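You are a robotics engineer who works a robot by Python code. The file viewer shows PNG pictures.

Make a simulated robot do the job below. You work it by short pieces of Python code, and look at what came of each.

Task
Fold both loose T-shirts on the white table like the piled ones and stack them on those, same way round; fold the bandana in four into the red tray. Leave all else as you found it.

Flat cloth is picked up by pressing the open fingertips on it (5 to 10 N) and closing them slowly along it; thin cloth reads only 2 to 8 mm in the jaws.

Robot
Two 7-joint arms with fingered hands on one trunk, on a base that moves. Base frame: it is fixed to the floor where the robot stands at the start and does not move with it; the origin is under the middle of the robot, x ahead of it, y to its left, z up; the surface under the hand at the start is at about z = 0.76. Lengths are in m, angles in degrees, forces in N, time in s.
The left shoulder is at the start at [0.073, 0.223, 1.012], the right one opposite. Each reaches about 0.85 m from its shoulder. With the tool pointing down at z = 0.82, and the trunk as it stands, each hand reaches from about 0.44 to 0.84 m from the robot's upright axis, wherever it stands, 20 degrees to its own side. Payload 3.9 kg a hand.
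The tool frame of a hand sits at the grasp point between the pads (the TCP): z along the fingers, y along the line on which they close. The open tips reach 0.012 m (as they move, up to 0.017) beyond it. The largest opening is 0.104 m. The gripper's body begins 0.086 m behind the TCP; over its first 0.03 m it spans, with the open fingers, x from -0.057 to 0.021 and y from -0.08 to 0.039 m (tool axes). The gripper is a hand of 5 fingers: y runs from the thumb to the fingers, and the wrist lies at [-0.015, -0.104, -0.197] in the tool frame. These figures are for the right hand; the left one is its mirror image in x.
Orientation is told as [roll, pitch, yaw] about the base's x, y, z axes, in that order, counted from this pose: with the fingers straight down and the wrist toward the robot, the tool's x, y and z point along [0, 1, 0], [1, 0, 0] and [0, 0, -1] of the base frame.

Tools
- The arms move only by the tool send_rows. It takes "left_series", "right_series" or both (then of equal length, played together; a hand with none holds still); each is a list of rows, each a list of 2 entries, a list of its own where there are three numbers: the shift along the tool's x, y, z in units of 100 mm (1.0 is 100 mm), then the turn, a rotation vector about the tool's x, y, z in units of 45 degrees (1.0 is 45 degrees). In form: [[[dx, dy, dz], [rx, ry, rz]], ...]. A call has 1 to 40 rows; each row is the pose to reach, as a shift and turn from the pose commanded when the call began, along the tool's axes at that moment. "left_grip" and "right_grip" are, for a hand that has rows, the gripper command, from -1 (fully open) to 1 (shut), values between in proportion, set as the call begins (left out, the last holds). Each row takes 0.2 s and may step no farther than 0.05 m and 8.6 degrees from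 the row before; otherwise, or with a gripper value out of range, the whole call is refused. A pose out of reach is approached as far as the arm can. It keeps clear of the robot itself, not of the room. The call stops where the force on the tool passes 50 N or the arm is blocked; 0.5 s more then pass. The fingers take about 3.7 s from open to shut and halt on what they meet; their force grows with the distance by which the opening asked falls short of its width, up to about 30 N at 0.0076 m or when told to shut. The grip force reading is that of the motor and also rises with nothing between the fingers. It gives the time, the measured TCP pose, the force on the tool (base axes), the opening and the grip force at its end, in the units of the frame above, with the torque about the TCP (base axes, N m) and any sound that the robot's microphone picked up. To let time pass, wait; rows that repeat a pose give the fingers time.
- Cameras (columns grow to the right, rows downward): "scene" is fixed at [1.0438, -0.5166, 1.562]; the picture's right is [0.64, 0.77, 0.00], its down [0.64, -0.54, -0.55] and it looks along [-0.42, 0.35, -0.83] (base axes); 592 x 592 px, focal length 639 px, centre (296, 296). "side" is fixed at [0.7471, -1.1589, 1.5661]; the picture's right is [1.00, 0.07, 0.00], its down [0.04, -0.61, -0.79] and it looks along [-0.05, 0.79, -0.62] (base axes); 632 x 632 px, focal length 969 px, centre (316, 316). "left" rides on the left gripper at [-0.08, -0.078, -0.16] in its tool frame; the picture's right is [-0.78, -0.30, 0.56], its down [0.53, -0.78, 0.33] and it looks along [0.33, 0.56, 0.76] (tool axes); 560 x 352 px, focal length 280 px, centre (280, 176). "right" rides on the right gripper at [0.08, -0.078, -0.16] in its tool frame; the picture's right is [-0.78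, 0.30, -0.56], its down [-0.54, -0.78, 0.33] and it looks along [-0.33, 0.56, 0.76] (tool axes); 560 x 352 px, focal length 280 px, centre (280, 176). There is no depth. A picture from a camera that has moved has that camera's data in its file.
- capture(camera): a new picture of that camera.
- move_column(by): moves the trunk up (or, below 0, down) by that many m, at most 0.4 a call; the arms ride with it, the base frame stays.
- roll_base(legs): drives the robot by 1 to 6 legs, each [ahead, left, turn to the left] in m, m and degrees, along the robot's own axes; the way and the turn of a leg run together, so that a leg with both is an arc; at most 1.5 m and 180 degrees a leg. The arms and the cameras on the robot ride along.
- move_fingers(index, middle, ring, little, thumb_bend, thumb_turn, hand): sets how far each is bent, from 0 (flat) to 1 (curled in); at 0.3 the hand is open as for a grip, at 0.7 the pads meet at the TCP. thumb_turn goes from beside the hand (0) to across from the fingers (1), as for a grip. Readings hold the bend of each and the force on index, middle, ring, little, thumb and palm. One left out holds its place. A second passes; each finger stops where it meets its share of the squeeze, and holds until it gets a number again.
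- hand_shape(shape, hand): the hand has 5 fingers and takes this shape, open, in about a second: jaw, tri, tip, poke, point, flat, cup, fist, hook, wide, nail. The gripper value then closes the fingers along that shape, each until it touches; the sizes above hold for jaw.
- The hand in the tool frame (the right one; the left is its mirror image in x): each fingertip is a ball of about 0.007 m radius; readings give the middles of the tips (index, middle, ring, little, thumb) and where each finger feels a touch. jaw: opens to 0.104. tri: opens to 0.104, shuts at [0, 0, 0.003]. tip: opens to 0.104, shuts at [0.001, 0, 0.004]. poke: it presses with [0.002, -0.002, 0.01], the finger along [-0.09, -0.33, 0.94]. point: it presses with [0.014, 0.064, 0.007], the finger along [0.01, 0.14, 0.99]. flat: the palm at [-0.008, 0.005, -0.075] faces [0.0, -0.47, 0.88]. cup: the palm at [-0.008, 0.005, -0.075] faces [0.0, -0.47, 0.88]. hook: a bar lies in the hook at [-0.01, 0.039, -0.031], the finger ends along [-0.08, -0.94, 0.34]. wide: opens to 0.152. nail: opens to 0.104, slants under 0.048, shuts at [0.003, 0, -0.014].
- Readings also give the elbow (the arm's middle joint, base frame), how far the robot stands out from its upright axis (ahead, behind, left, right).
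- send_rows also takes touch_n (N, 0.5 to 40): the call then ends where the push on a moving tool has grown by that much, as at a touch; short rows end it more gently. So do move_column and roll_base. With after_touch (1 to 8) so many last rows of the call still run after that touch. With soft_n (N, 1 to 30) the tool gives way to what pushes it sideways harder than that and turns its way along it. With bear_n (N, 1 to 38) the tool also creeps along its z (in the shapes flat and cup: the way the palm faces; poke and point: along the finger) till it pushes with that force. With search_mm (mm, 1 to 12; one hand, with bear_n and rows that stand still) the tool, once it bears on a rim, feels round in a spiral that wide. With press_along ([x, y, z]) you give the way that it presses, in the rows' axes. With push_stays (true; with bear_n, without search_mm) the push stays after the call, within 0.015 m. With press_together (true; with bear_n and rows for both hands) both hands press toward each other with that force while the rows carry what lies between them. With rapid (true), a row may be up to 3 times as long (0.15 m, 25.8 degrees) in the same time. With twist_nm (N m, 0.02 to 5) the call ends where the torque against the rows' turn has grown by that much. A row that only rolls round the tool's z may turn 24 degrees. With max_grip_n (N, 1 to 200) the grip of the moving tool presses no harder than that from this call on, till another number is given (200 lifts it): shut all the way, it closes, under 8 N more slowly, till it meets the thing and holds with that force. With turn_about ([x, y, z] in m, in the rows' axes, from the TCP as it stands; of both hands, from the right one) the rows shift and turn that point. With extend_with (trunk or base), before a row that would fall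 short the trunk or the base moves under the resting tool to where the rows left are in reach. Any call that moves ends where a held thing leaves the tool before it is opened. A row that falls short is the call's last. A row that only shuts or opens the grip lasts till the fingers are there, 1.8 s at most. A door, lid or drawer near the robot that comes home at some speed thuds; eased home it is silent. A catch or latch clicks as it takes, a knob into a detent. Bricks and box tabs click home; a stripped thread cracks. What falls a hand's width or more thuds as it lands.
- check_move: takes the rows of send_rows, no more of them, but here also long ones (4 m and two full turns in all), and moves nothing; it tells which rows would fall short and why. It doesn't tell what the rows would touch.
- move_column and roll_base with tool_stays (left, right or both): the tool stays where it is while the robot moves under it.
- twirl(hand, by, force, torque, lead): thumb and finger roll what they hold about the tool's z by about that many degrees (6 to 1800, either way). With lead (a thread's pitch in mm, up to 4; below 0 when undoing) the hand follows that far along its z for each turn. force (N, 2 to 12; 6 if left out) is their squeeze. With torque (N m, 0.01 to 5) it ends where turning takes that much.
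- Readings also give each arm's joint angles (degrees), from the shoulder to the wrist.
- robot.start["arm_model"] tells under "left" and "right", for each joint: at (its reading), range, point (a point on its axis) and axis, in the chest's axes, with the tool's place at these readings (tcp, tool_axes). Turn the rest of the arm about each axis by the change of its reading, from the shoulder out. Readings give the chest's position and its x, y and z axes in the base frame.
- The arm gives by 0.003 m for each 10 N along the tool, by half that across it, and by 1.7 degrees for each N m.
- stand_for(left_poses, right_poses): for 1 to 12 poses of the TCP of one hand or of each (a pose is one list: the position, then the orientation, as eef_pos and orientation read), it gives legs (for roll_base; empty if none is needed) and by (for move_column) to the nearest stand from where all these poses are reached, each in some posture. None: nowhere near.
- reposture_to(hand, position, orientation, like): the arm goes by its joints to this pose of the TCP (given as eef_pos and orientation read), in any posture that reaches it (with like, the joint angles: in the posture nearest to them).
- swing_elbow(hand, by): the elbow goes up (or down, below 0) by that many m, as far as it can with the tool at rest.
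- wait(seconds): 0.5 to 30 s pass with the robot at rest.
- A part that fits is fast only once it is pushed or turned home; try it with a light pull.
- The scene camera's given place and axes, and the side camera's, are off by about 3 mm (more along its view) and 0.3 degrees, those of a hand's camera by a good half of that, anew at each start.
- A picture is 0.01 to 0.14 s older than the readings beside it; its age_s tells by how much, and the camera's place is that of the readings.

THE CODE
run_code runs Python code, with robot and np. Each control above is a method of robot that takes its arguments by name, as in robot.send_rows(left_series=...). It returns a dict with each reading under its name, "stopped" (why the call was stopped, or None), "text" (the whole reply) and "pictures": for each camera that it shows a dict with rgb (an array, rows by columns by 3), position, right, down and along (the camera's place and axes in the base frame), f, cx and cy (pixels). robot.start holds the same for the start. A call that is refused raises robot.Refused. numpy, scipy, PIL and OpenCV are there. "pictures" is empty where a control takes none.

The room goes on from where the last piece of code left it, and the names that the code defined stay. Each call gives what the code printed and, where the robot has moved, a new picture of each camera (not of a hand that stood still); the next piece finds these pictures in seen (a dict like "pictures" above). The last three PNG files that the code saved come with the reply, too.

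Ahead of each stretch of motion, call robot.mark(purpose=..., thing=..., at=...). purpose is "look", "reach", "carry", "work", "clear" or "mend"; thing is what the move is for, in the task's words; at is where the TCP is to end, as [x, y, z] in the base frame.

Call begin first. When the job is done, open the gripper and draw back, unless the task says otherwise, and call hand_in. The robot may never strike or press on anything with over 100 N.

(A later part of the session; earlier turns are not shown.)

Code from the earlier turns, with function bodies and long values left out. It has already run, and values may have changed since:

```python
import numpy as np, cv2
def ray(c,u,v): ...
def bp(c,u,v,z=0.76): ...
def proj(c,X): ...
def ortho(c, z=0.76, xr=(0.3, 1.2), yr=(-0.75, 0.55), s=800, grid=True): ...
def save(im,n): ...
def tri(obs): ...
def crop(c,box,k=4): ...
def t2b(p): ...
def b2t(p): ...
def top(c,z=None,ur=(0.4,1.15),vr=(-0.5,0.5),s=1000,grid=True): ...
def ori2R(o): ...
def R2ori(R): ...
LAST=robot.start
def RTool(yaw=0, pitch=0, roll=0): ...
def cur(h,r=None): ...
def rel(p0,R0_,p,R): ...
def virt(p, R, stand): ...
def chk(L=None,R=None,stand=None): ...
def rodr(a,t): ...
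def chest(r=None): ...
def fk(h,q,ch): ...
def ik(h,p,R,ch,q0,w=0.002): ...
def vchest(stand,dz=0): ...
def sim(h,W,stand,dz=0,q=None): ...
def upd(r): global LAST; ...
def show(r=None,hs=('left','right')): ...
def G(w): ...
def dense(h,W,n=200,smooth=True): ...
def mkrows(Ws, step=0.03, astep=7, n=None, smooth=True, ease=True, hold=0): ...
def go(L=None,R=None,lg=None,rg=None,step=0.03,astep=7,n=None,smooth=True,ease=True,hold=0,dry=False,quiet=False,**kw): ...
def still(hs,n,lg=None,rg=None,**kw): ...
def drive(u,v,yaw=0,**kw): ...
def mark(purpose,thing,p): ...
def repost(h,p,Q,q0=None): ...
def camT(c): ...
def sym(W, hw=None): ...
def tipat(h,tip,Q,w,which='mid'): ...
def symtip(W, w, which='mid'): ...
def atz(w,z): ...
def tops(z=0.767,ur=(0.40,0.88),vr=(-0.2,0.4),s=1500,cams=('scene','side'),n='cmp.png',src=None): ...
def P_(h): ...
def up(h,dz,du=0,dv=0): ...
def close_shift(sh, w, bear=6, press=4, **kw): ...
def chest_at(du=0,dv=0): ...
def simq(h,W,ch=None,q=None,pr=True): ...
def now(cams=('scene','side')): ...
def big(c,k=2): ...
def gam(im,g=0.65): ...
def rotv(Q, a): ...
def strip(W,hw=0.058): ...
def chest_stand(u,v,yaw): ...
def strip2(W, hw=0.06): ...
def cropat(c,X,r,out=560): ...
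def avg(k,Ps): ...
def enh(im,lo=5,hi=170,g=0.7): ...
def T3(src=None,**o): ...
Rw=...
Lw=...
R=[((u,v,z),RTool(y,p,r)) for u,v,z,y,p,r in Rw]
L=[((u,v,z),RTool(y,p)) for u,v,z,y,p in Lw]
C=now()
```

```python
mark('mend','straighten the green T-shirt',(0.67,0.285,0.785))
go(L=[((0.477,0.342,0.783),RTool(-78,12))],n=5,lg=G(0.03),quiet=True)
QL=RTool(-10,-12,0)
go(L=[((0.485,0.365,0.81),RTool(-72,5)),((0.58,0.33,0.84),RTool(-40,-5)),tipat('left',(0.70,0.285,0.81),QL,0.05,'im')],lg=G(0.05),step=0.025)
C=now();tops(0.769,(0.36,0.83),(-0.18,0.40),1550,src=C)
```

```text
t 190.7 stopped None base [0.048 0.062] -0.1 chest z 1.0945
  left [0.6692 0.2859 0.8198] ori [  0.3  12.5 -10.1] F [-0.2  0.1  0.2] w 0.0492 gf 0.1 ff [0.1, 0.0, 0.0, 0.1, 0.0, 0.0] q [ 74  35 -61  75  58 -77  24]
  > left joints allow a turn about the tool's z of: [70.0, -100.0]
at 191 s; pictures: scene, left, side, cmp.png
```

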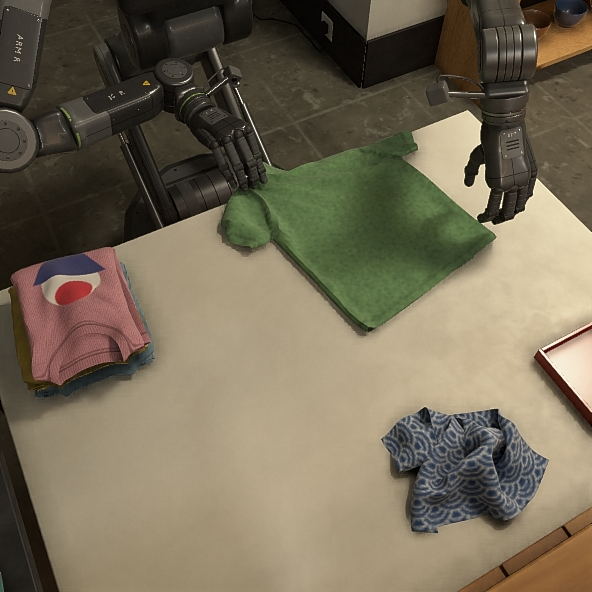

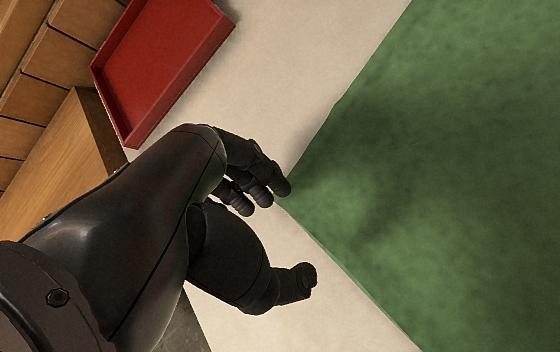

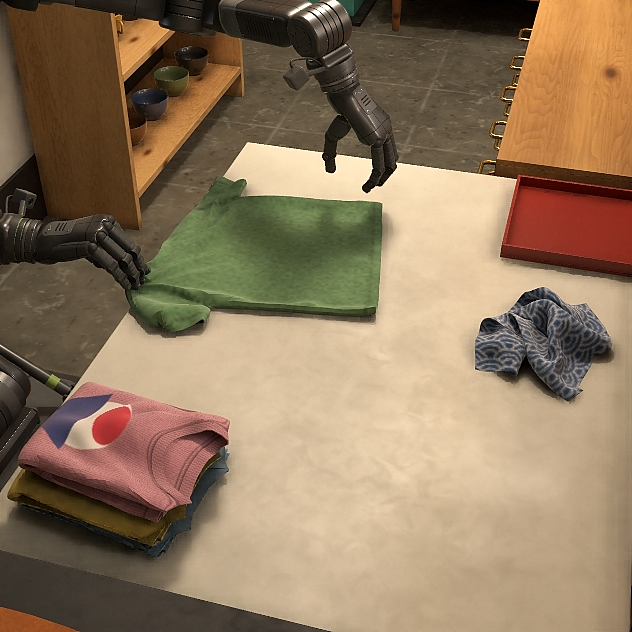

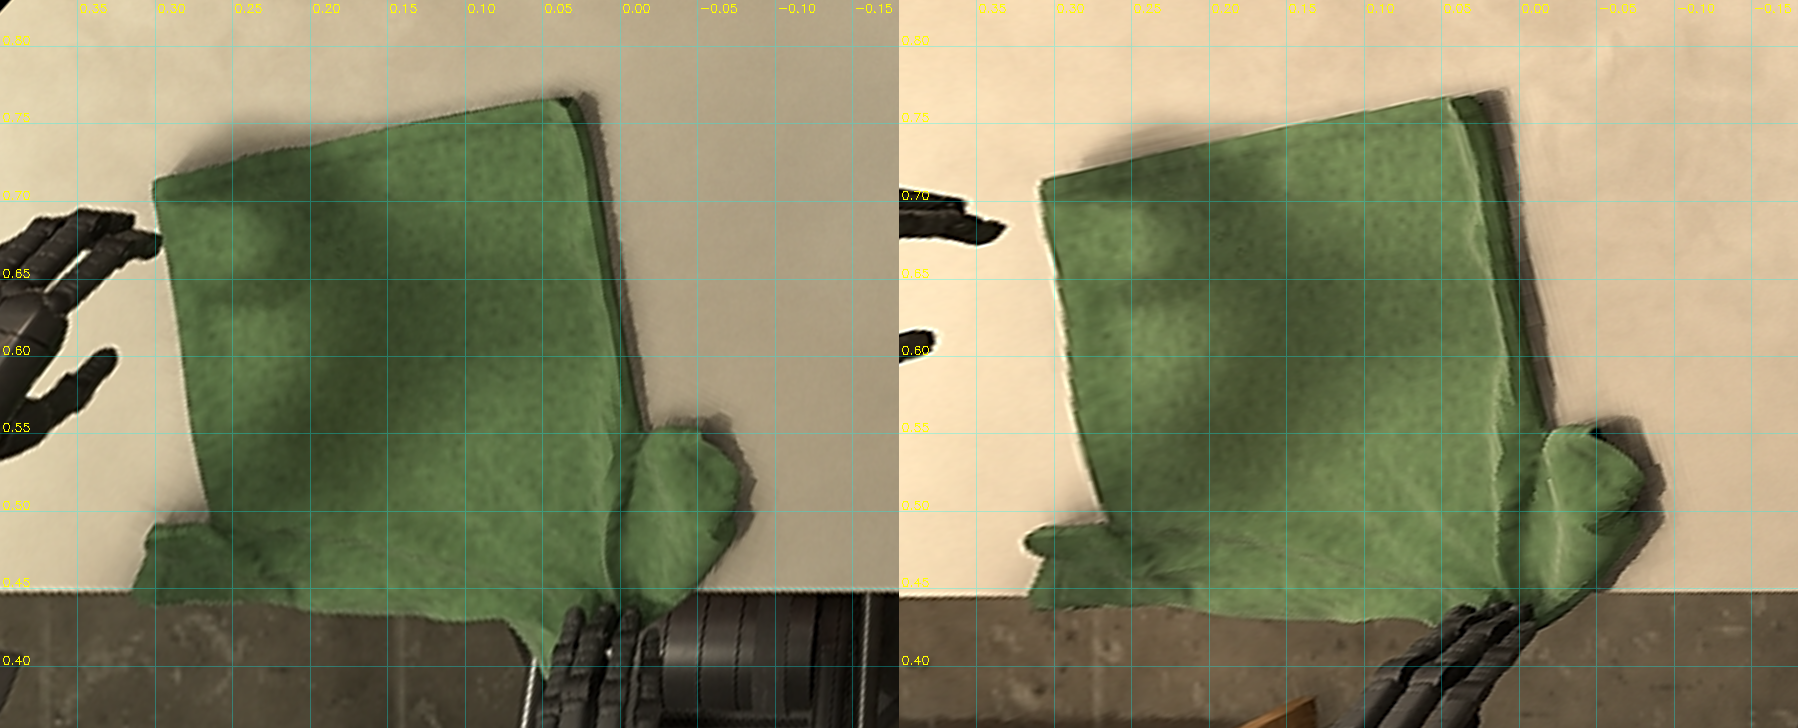

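```python
go(L=[tipat('left',(0.697,0.280,0.7715),QL,0.05,'im')],step=0.015,quiet=True)
dn=QL.inv().apply([0,0,-1]).tolist()
still(['left'],3,bear_n=4,press_along=dn)
go(R=[((0.42,0.014,0.779),RTool(11,45,0))],n=5,rg=G(0.03),quiet=True)
QR=RTool(10,-12,0)
go(R=[((0.385,0.008,0.79),RTool(11,40,0)),((0.42,0.0,0.86),RTool(12,20,0)),((0.60,0.03,0.86),RTool(10,0,0)),tipat('right',(0.742,0.052,0.805),QR,0.05,'im'),tipat('right',(0.745,0.053,0.7715),QR,0.05,'im')],rg=G(0.05),step=0.03)
C=now();tops(0.769,(0.36,0.83),(-0.18,0.40),1550,src=C)
```

```text
t 193.3 stopped None base [0.048 0.062] -0.1 chest z 1.0946
  left [0.6677 0.2827 0.7792] ori [  0.   11.7 -10.2] F [-0.  -0.4  4.4] w 0.0488 gf 0.1 ff [0.0, 0.0, 0.0, 0.0, 0.1, 0.0] q [ 70  34 -61  74  55 -72  24]
  > left joints allow a turn about the tool's z of: [70.0, -100.0]
rows 17 ['right hand would fall short: row 3, 4, 5, 6 (row 3: joint 4 at its end (1 is at the shoulder); short by 0.006 m and 2.0 degrees; another posture of the arm reaches the last pose; with extend_with the robot looks for a place from which the rows are in reach)']
Traceback (most recent call last):
  File "code68", line 7, in <module>
    go(R=[((0.385,0.008,0.79),RTool(11,40,0)),((0.42,0.0,0.86),RTool(12,20,0)),((0.60,0.03,0.86),RTool(10,0,0)),tipat('right',(0.742,0.052,0.805),QR,0.05,'im'),tipat('right',(0.745,0.053,0.7715),QR,0.05,'im')],rg=G(0.05),step=0.03)
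    ~~^^^^^^^^^^^^^^^^^^^^^^^^^^^^^^^^^^^^^^^^^^^^^^^^^^^^^^^^^^^^^^^^^^^^^^^^^^^^^^^^^^^^^^^^^^^^^^^^^^^^^^^^^^^^^^^^^^^^^^^^^^^^^^^^^^^^^^^^^^^^^^^^^^^^^^^^^^^^^^^^^^^^^^^^^^^^^^^^^^^^^^^^^^^^^^^^^^^^^^^^^^^^^^^^^^^^^^^^^^^^^^^^^
  File "code8", line 52, in go
    if not kw.pop('force',False): raise RuntimeError('not sent')
                                  ^^^^^^^^^^^^^^^^^^^^^^^^^^^^^^
RuntimeError: not sent
at 195 s; pictures: scene, right, left, side
```

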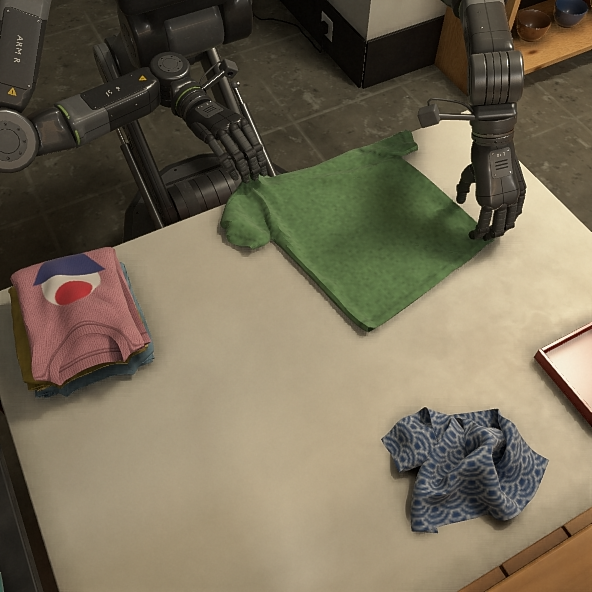

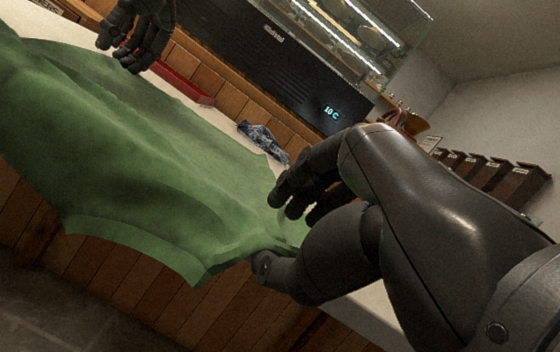

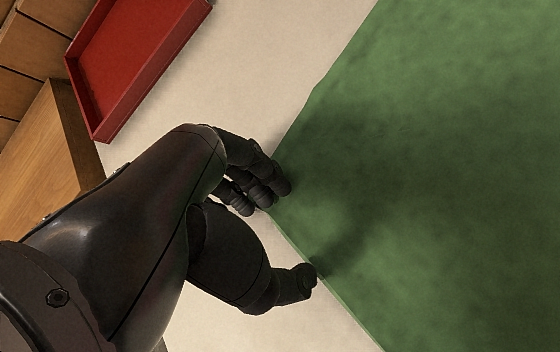

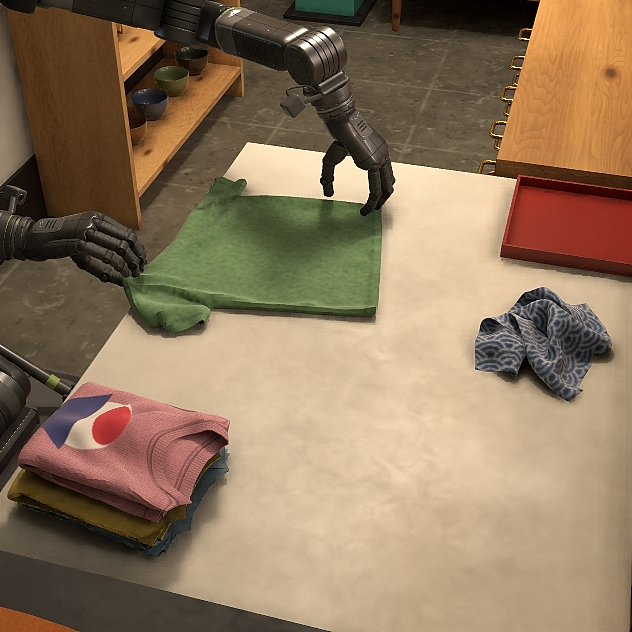

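```python
go(R=[((0.402,0.011,0.785),RTool(11,30,0)),((0.415,0.008,0.825),RTool(12,8,0)),((0.60,0.035,0.85),RTool(10,-6,0)),tipat('right',(0.742,0.052,0.805),QR,0.05,'im'),tipat('right',(0.745,0.053,0.7715),QR,0.05,'im')],rg=G(0.05),step=0.03)
still(['left','right'],3,bear_n=4,press_along=dn)
zl=P_('left')[2]-0.0008;zr=P_('right')[2]-0.0008
go(L=[atz(tipat('left',(0.803,0.245,0),QL,0.05,'im'),zl)],R=[atz(tipat('right',(0.80,0.004,0),QR,0.05,'im'),zr)],step=0.012,bear_n=4,press_along=dn)
C=now();tops(0.769,(0.38,0.85),(-0.18,0.40),1550,src=C)
```

```text
t 200.5 stopped None base [0.048 0.062] -0.1 chest z 1.0943
  right [0.714  0.0512 0.7814] ori [-0.1 11.7 10.4] F [ 0.2  0.2 -0.2] w 0.0497 gf 0.1 ff [0.0, 0.0, 0.0, 0.1, 0.1, 0.0] q [ 79   2 -67  44  49 -70  30]
  > right joints allow a turn about the tool's z of: [40.0, -40.0]
t 201.4 stopped None base [0.048 0.062] -0.1 chest z 1.0944
  left [0.6675 0.2826 0.7797] ori [ -0.1  11.3 -10.3] F [ 0.2 -0.3  4.3] w 0.0493 gf 0.1 ff [0.0, 0.1, 0.1, 0.1, 0.1, 0.1] q [ 70  35 -61  75  55 -72  24]
  right [0.7143 0.0514 0.7793] ori [-0.  11.5 10.4] F [0.9 0.6 4.5] w 0.0497 gf 0.0 ff [0.0, 0.0, 0.0, 0.1, 0.1, 0.0] q [ 79   2 -67  44  49 -69  30]
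  > left joints allow a turn about the tool's z of: [70.0, -100.0]
  > right joints allow a turn about the tool's z of: [40.0, -40.0]
rows 11 ['right hand would fall short: row 9, 10, 11 (row 9: the arm is stretched; short by 0.009 m and 0.0 degrees; the last pose is in reach with the trunk moved by -0.15 m; with extend_with the robot looks for a place from which the rows are in reach)']
Traceback (most recent call last):
  File "code69", line 5, in <module>
    go(L=[atz(tipat('left',(0.803,0.245,0),QL,0.05,'im'),zl)],R=[atz(tipat('right',(0.80,0.004,0),QR,0.05,'im'),zr)],step=0.012,bear_n=4,press_along=dn)
    ~~^^^^^^^^^^^^^^^^^^^^^^^^^^^^^^^^^^^^^^^^^^^^^^^^^^^^^^^^^^^^^^^^^^^^^^^^^^^^^^^^^^^^^^^^^^^^^^^^^^^^^^^^^^^^^^^^^^^^^^^^^^^^^^^^^^^^^^^^^^^^^^^^^^
  File "code8", line 52, in go
    if not kw.pop('force',False): raise RuntimeError('not sent')
                                  ^^^^^^^^^^^^^^^^^^^^^^^^^^^^^^
RuntimeError: not sent
at 201 s; pictures: scene, right, side
```

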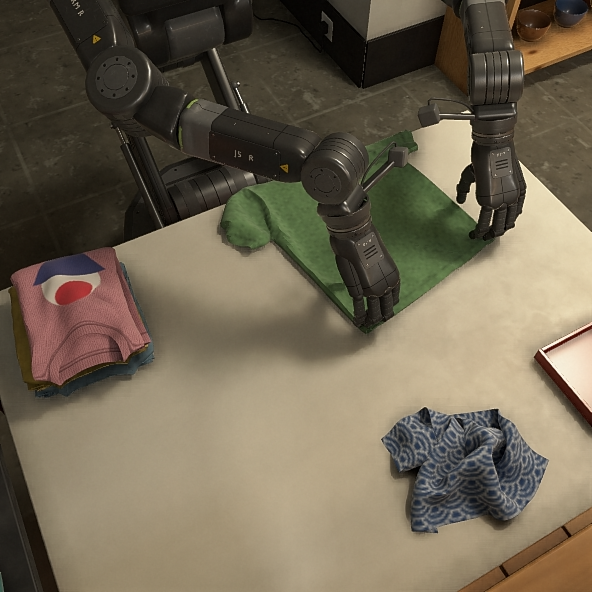

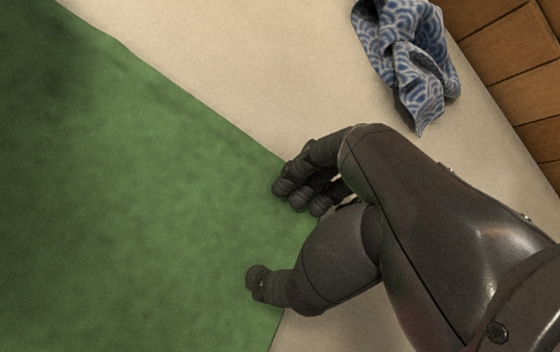

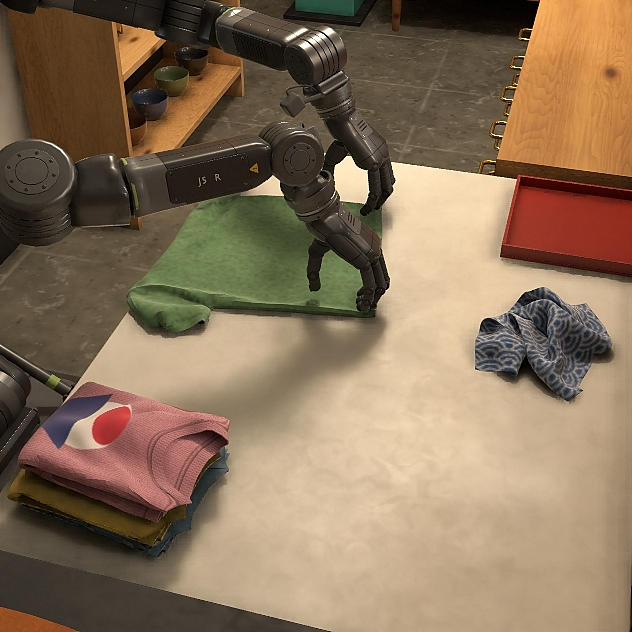

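```python
drive(0.175,0.095,0,tool_stays='both')
zl=0.7785;zr=0.7783
go(L=[atz(tipat('left',(0.805,0.245,0),QL,0.05,'im'),zl)],R=[atz(tipat('right',(0.802,0.004,0),QR,0.05,'im'),zr)],step=0.012,bear_n=4,press_along=dn)
C=now();tops(0.769,(0.38,0.85),(-0.18,0.40),1550,src=C)
```

```text
t 205.4 stopped None base [0.177 0.096] 0.1 chest z 1.094
  left [0.6701 0.2818 0.7797] ori [ -0.1  11.2 -10.2] F [0.2 0.  4. ] w 0.0502 gf 0.1 ff [0.0, 0.0, 0.1, 0.0, 0.1, 0.1] q [ 61  46 -62 109  50 -80  45]
  right [0.7168 0.0501 0.7801] ori [-0.  11.5 10.3] F [0.9 0.2 5.8] w 0.051 gf 0.1 ff [0.1, 0.1, 0.1, 0.1, 0.0, 0.1] q [ 69  22 -69  91  45 -83  51]
t 208.1 stopped None base [0.177 0.096] 0.1 chest z 1.094
  left [0.7751 0.2469 0.7797] ori [  0.   11.8 -10. ] F [-1.4 -0.4  4.6] w 0.0506 gf 0.0 ff [0.0, 0.0, 0.1, 0.0, 0.0, 0.1] q [ 69  29 -62  80  50 -77  34]
  right [0.7723 0.0011 0.7795] ori [-0.  11.7  9.9] F [-0.9  1.4  3.4] w 0.0507 gf 0.2 ff [0.0, 0.0, 0.0, 0.0, 0.0, 0.1] q [ 71  24 -66  79  48 -78  40]
  > left joints allow a turn about the tool's z of: [80.0, -100.0]
  > right joints allow a turn about the tool's z of: [90.0, -80.0]
at 208 s; pictures: scene, right, left, side, cmp.png
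```

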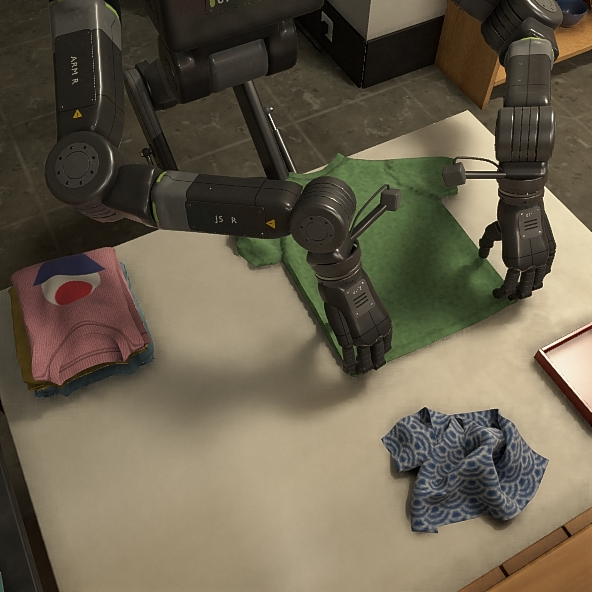

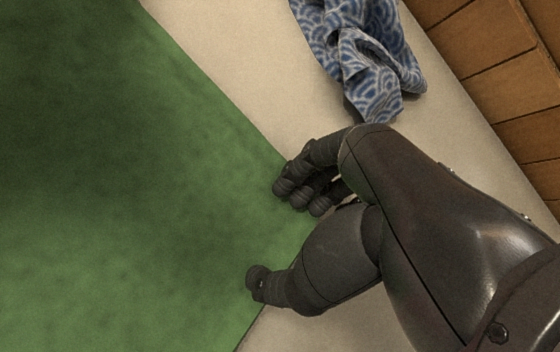

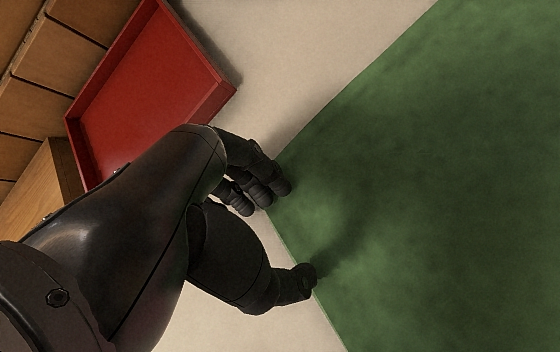

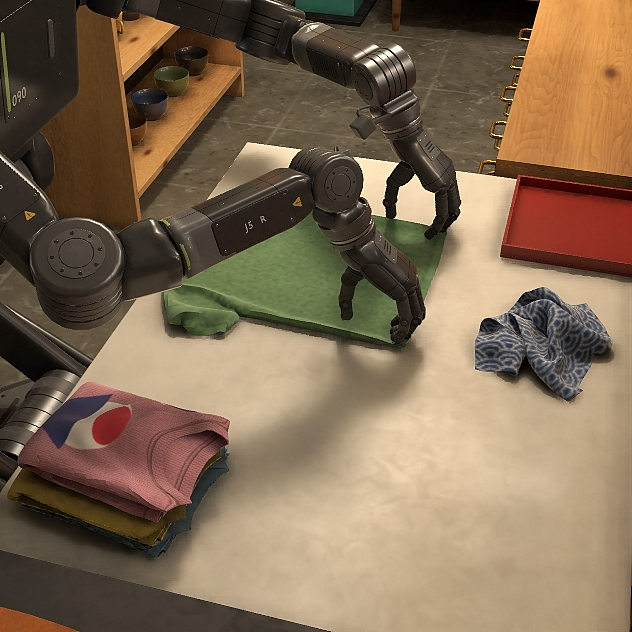

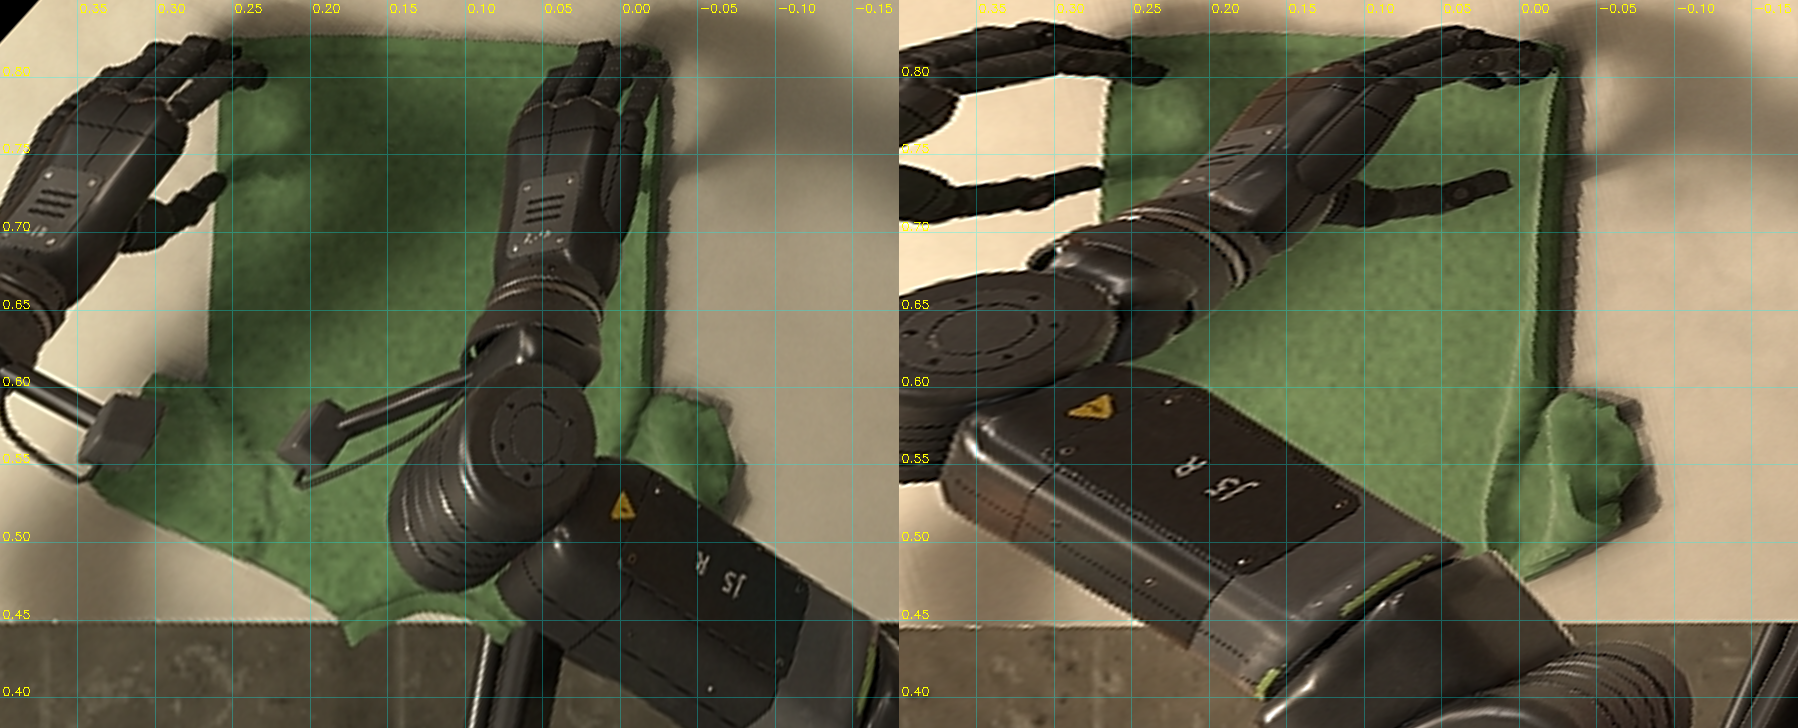

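```python
mark('mend','smooth the green T-shirt right sleeve',(0.53,-0.09,0.785))
QL=RTool(-20,-15,0)
go(L=[up('left',0.035),((0.62,0.28,0.85),QL),tipat('left',(0.548,0.315,0.81),QL,0.05,'im')],R=[up('right',0.035),((0.65,-0.08,0.86),RTool(40,-8)),((0.56,-0.145,0.85),RTool(75,-5))],step=0.03)
C=now(('scene','side','right'));tops(0.769,(0.38,0.85),(-0.18,0.40),1550,src=C)
X=(0.54,-0.04,0.775)
save(np.hstack([enh(cropat(C[k],X,0.08,600),5,190) for k in C]),'z.png')
```

```text
t 212.2 stopped None base [0.177 0.096] 0.1 chest z 1.0949
  left [0.5188 0.3234 0.8221] ori [  0.2  15.2 -19.9] F [-0.1 -0.4  0.1] w 0.0502 gf 0.0 ff [0.0, 0.1, 0.1, 0.0, 0.1, 0.0] q [ 54  68 -55 138  61 -82  45]
  right [ 0.5598 -0.1447  0.8492] ori [ 0.1  4.9 74.9] F [0.3 0.3 0. ] w 0.0506 gf 0.1 ff [0.0, 0.1, 0.1, 0.1, 0.0, 0.0] q [ 57  70 -51 120  97 -69 -32]
  > left joints allow a turn about the tool's z of: [220.0, -110.0]
  > right joints allow a turn about the tool's z of: [160.0, -170.0]
at 212 s; pictures: scene, right, left, side, cmp.png, z.png
```

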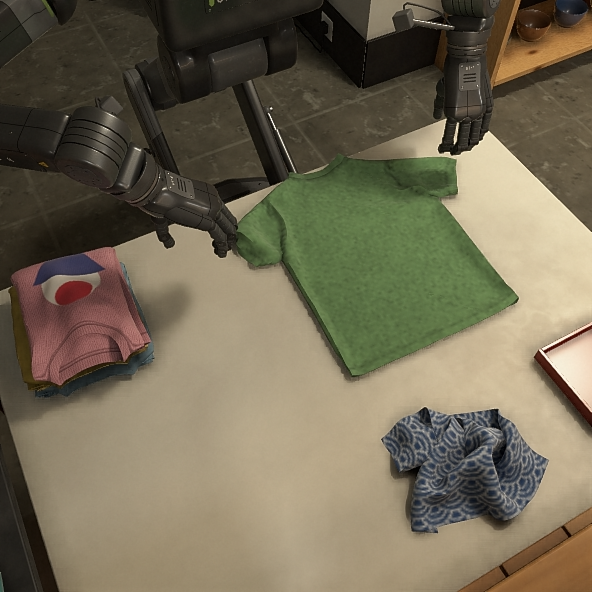

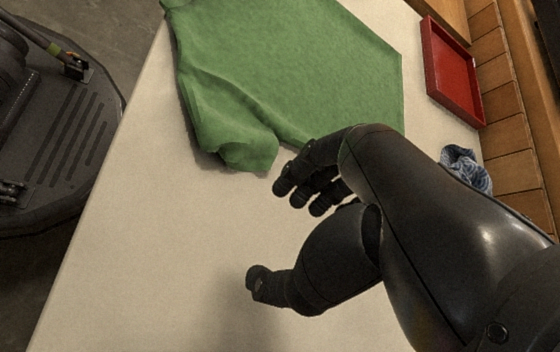

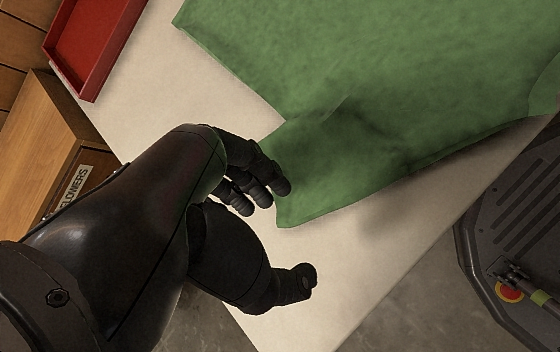

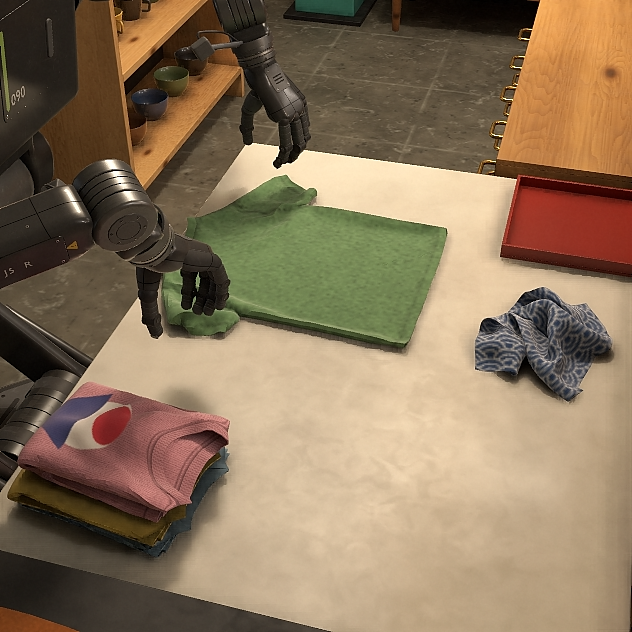

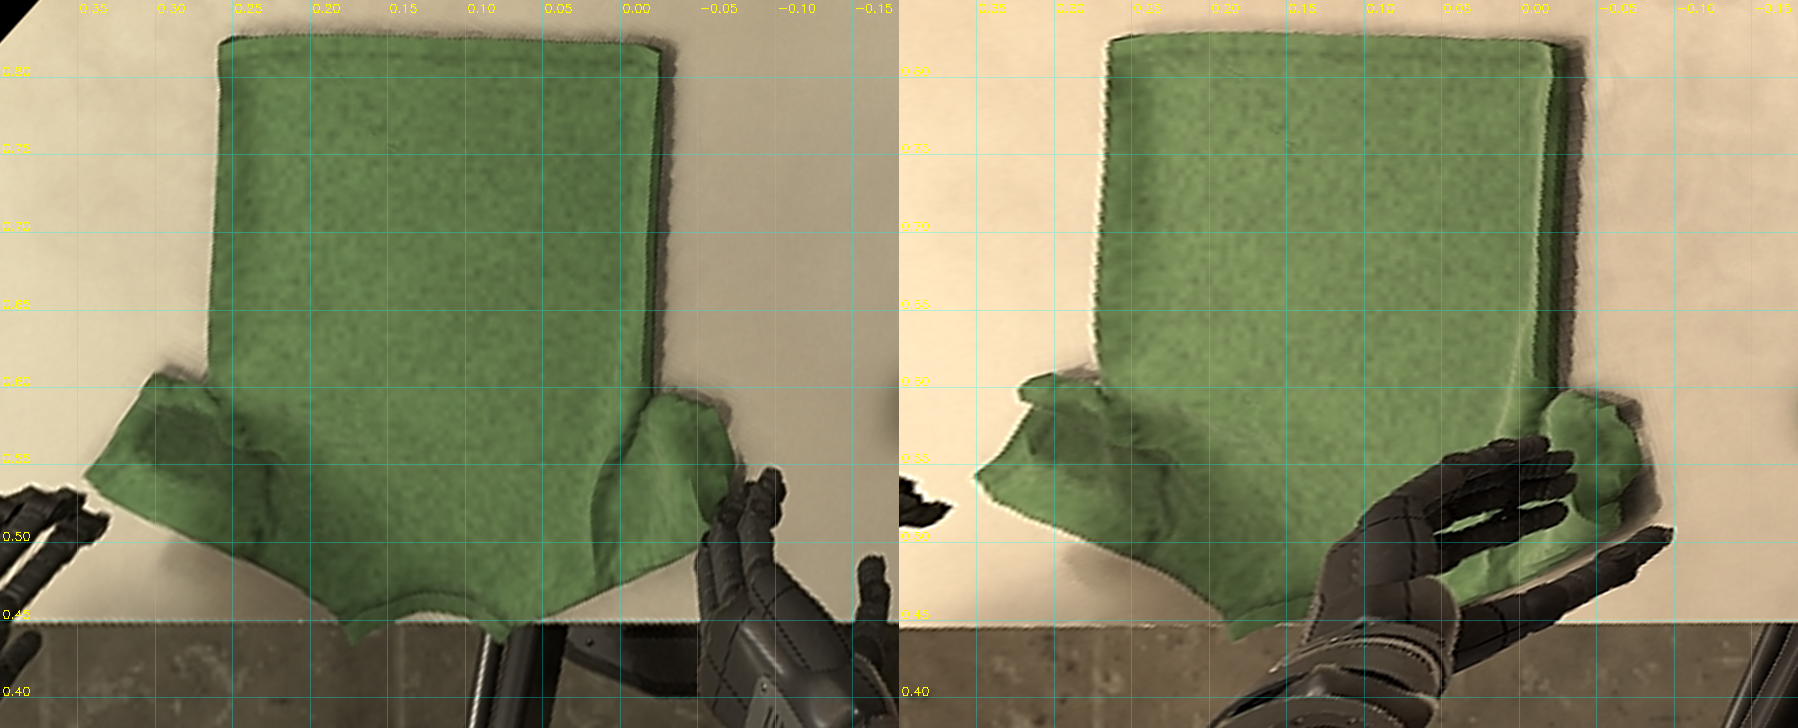

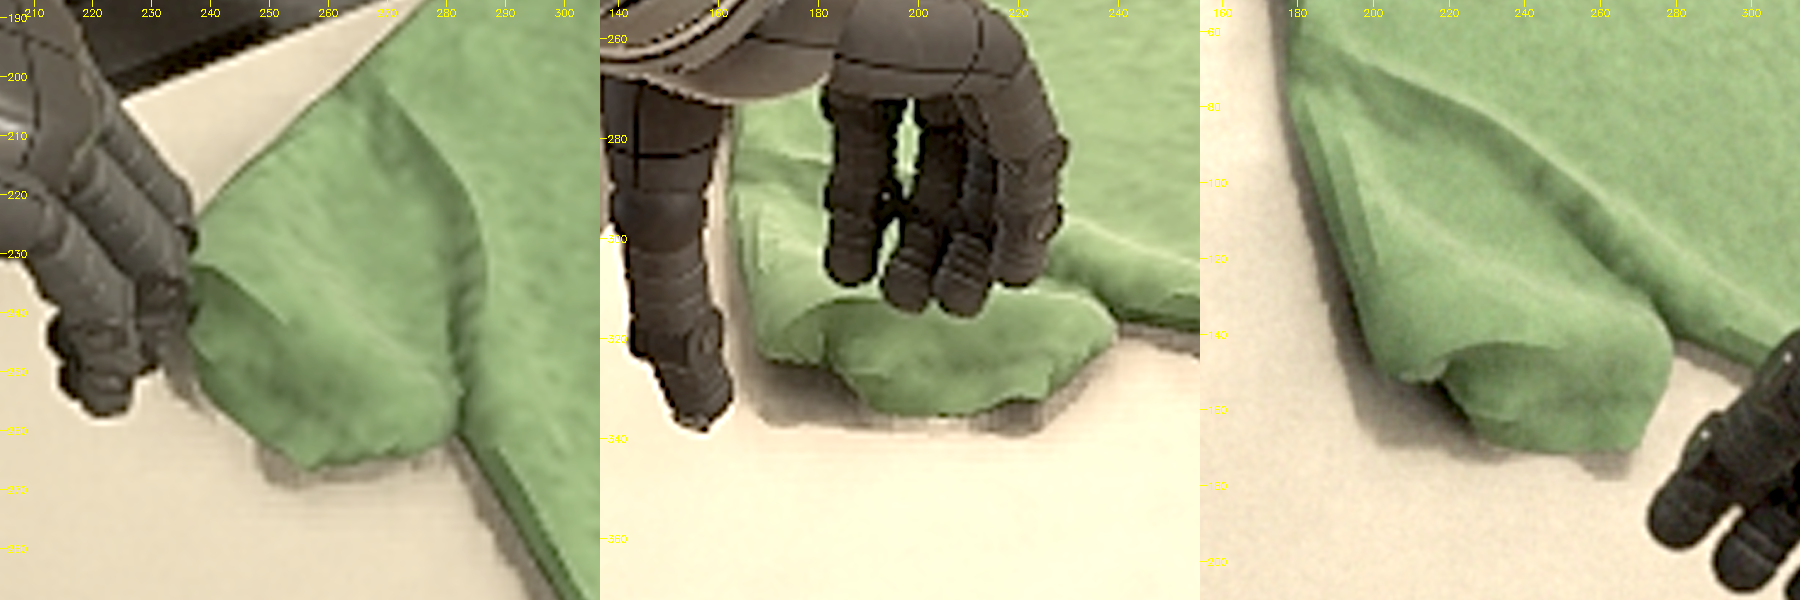

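```python
mark('reach','green T-shirt right cuff and hem corner',(0.553,-0.057,0.774))
QF=RTool(-82,0,4)
go(L=[((0.68,0.18,0.86),RTool(-55,-5,2)),((0.788,0.002,0.815),QF),((0.793,-0.007,0.7765),QF)],R=[((0.556,-0.10,0.835),RTool(85,-2)),((0.553,-0.06,0.81),RTool(90)),((0.553,-0.057,0.777),RTool(90))],lg=G(0.033),rg=G(0.04),step=0.032,quiet=True)
mark('work','fold the green T-shirt right side in',(0.55,0.115,0.79))
close_shift({'left':[0,0.016,0],'right':[0,0.017,0]},0.037,press=4)
go(L=[((0.793,0.016,0.785),RTool(-83,5,4)),((0.793,0.036,0.794),RTool(-85,17,4))],R=[((0.553,-0.025,0.815),RTool(90,-5)),((0.552,0.04,0.842),RTool(90,-15))],step=0.02)
```

```text
pressed [([0.7935, -0.0088, 0.7719], 6.4), ([0.5535, -0.0566, 0.7734], 7.5)]
t 220.3 stopped None base [0.177 0.096] 0.1 chest z 1.0944
  left [0.7937 0.0086 0.7706] ori [  4.1  -0.2 -82.2] F [-0.4  0.5  8.9] w 0.0 gf 0.0 ff [0.0, 0.0, 0.0, 0.1, 0.1, 0.0] q [ 78  -3 -69  38  88 -60 -54]
  right [ 0.553  -0.0396  0.7737] ori [ 0.   0.1 90. ] F [ 0.3 -0.3  5.6] w 0.0 gf 30.2 ff [0.1, 0.0, 0.1, 0.0, 0.0, 0.1] q [ 53  53 -59 116  88 -65 -39]
  > left joints allow a turn about the tool's z of: [10.0, -120.0]
  > right joints allow a turn about the tool's z of: [110.0, -170.0]
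t 221.5 stopped stopped in row 4 (left hand): the held thing left the tool; the commanded pose is now the measured one base [0.177 0.096] 0.1 chest z 1.0942
  left [0.7934 0.0182 0.7844] ori [  3.8  -6.8 -83.4] F [-0.3 -0.4  0. ] w 0.0 gf 30.1 ff [0.1, 0.0, 0.0, 0.0, 0.1, 0.0] q [ 77   3 -69  45  94 -57 -56]
  right [ 0.553  -0.0195  0.8189] ori [ 0.5  6.5 90.4] F [ 0.3  0.2 -0.2] w 0.0 gf 29.8 ff [0.0, 0.0, 0.0, 0.1, 0.1, 0.0] q [ 62  48 -60 119  85 -76 -27]
  > left joints allow a turn about the tool's z of: [10.0, -140.0]
  > right joints allow a turn about the tool's z of: [160.0, -170.0]
  > stopped in row 4 (left hand): the held thing left the tool; the commanded pose is now the measured one
at 222 s; pictures: scene, right, left, side
```

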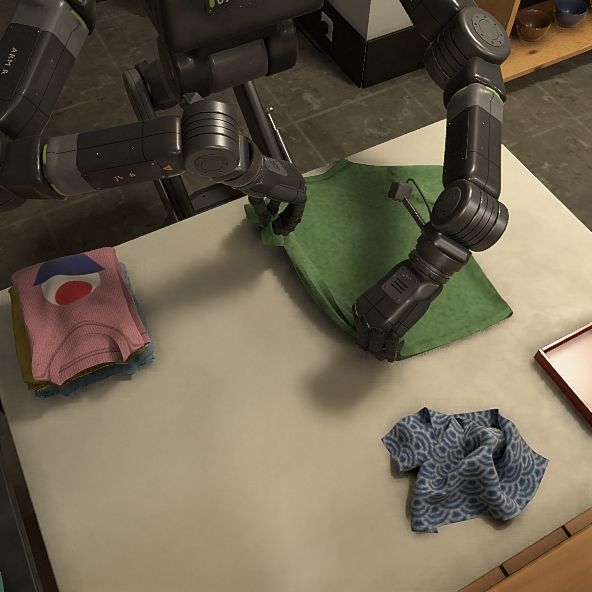

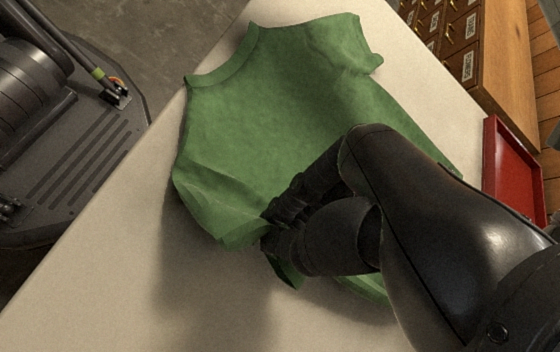

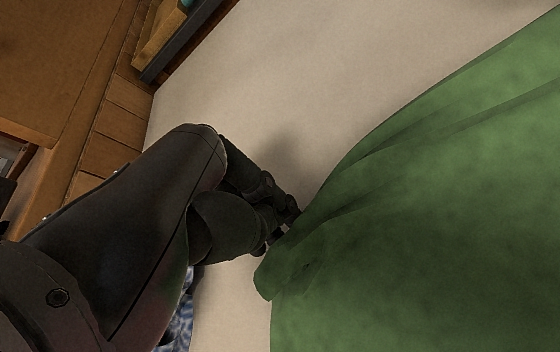

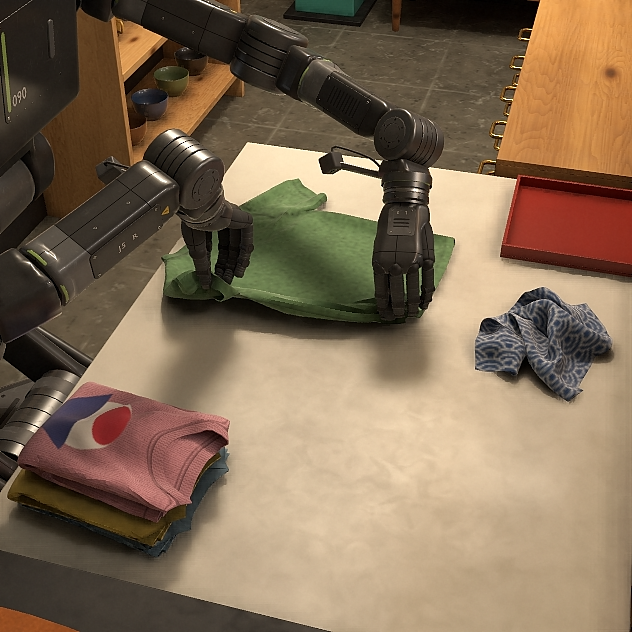

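```python
C=now(('scene','side','left','right'));tops(0.769,(0.40,0.87),(-0.18,0.40),1550,src=C)
X=(0.795,0.02,0.78)
save(np.hstack([enh(cropat(C[k],X,0.07,600),3,150) for k in ('scene','side','left')]),'z.png')
print(LAST['left_fingertips'],LAST['left_bend'])
```

```text
[[-0.0076, 0.0018, 0.0038], [0.0107, -0.0032, 0.0028], [0.0275, -0.0008, 0.0007], [0.042, 0.0011, -0.0114], [0.0006, 0.0148, -0.003]] [0.7, 0.73, 0.72, 0.72, 0.7, 1.0]
at 224 s; pictures: cmp.png, z.png
```

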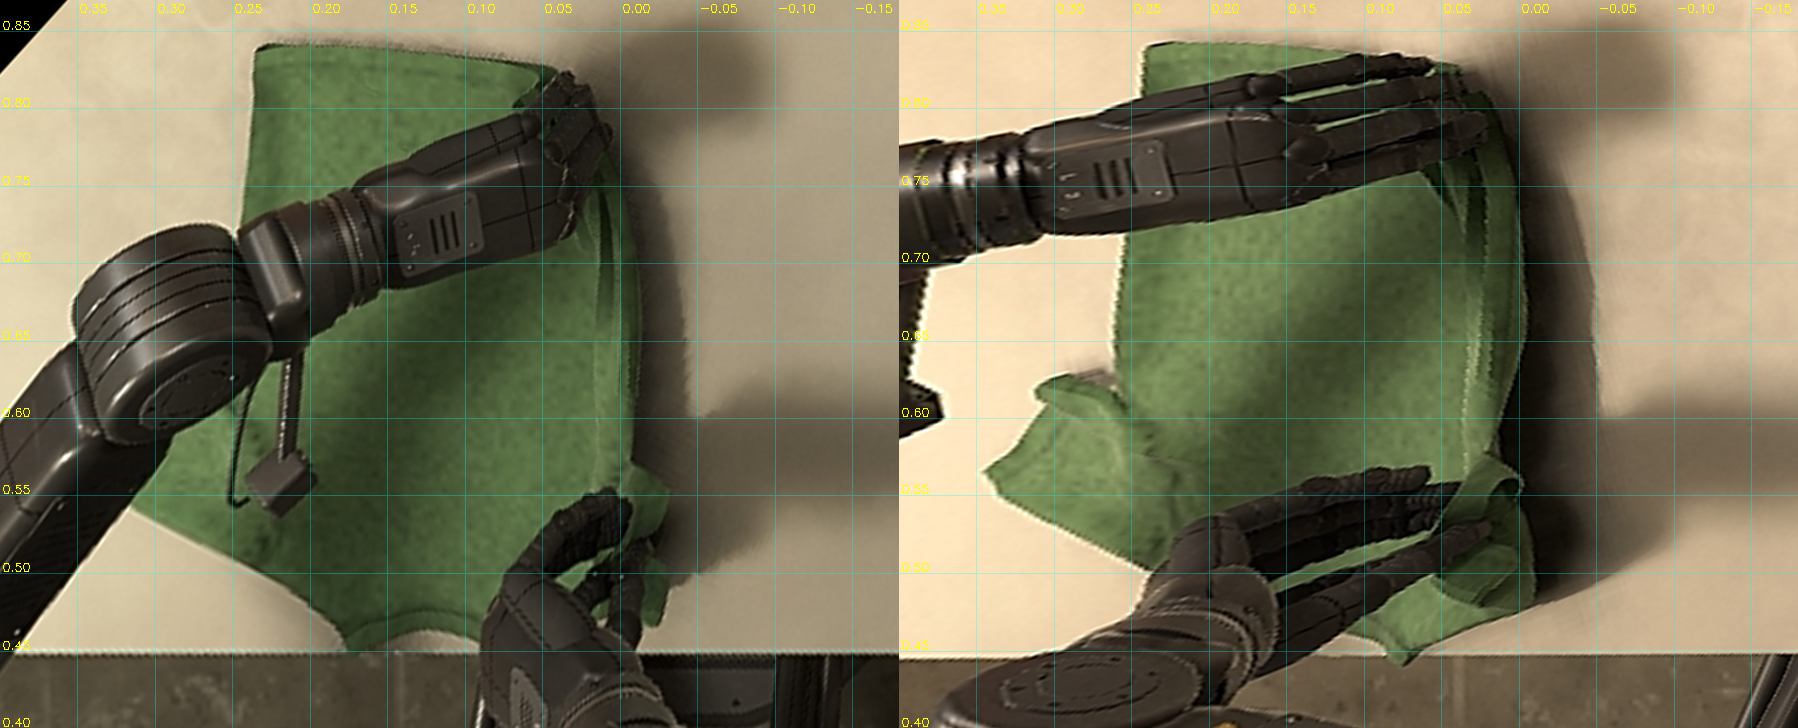

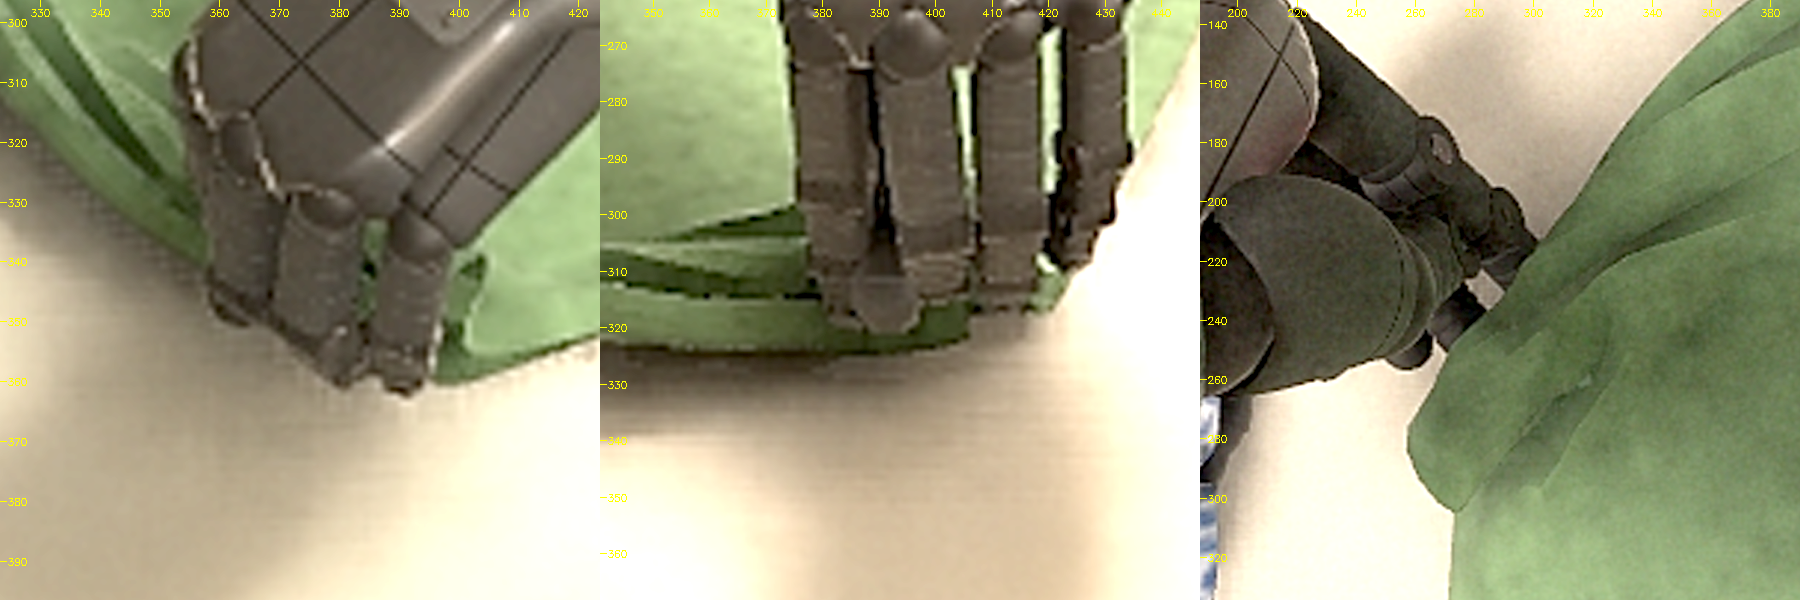

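```python
mark('mend','regrip the green T-shirt hem corner',(0.795,-0.01,0.774))
go(L=[((0.793,0.005,0.80),QF),((0.793,0.0,0.82),QF)],lg=G(0.036),n=8)
print(LAST['left_fingertips'])
C=now(('scene','side','left','right'));tops(0.769,(0.66,0.87),(-0.1,0.12),2700,cams=('scene','side','left'),src=C)
```

```text
t 226.9 stopped None base [0.177 0.096] 0.1 chest z 1.0944
  left [7.923e-01 5.000e-04 8.207e-01] ori [  4.   -0.3 -82.2] F [-0.4 -0.4 -0.1] w 0.0376 gf 0.1 ff [0.0, 0.0, 0.0, 0.0, 0.0, 0.2] q [ 84  -1 -76  43  95 -60 -48]
  > left joints allow a turn about the tool's z of: [10.0, -120.0]
[[-0.0076, 0.0261, 0.0046], [0.0131, 0.0271, 0.0037], [0.0282, 0.0257, 0.0004], [0.0415, 0.0275, -0.0129], [0.002, -0.0274, 0.0009]]
at 227 s; pictures: scene, left, side, cmp.png
```

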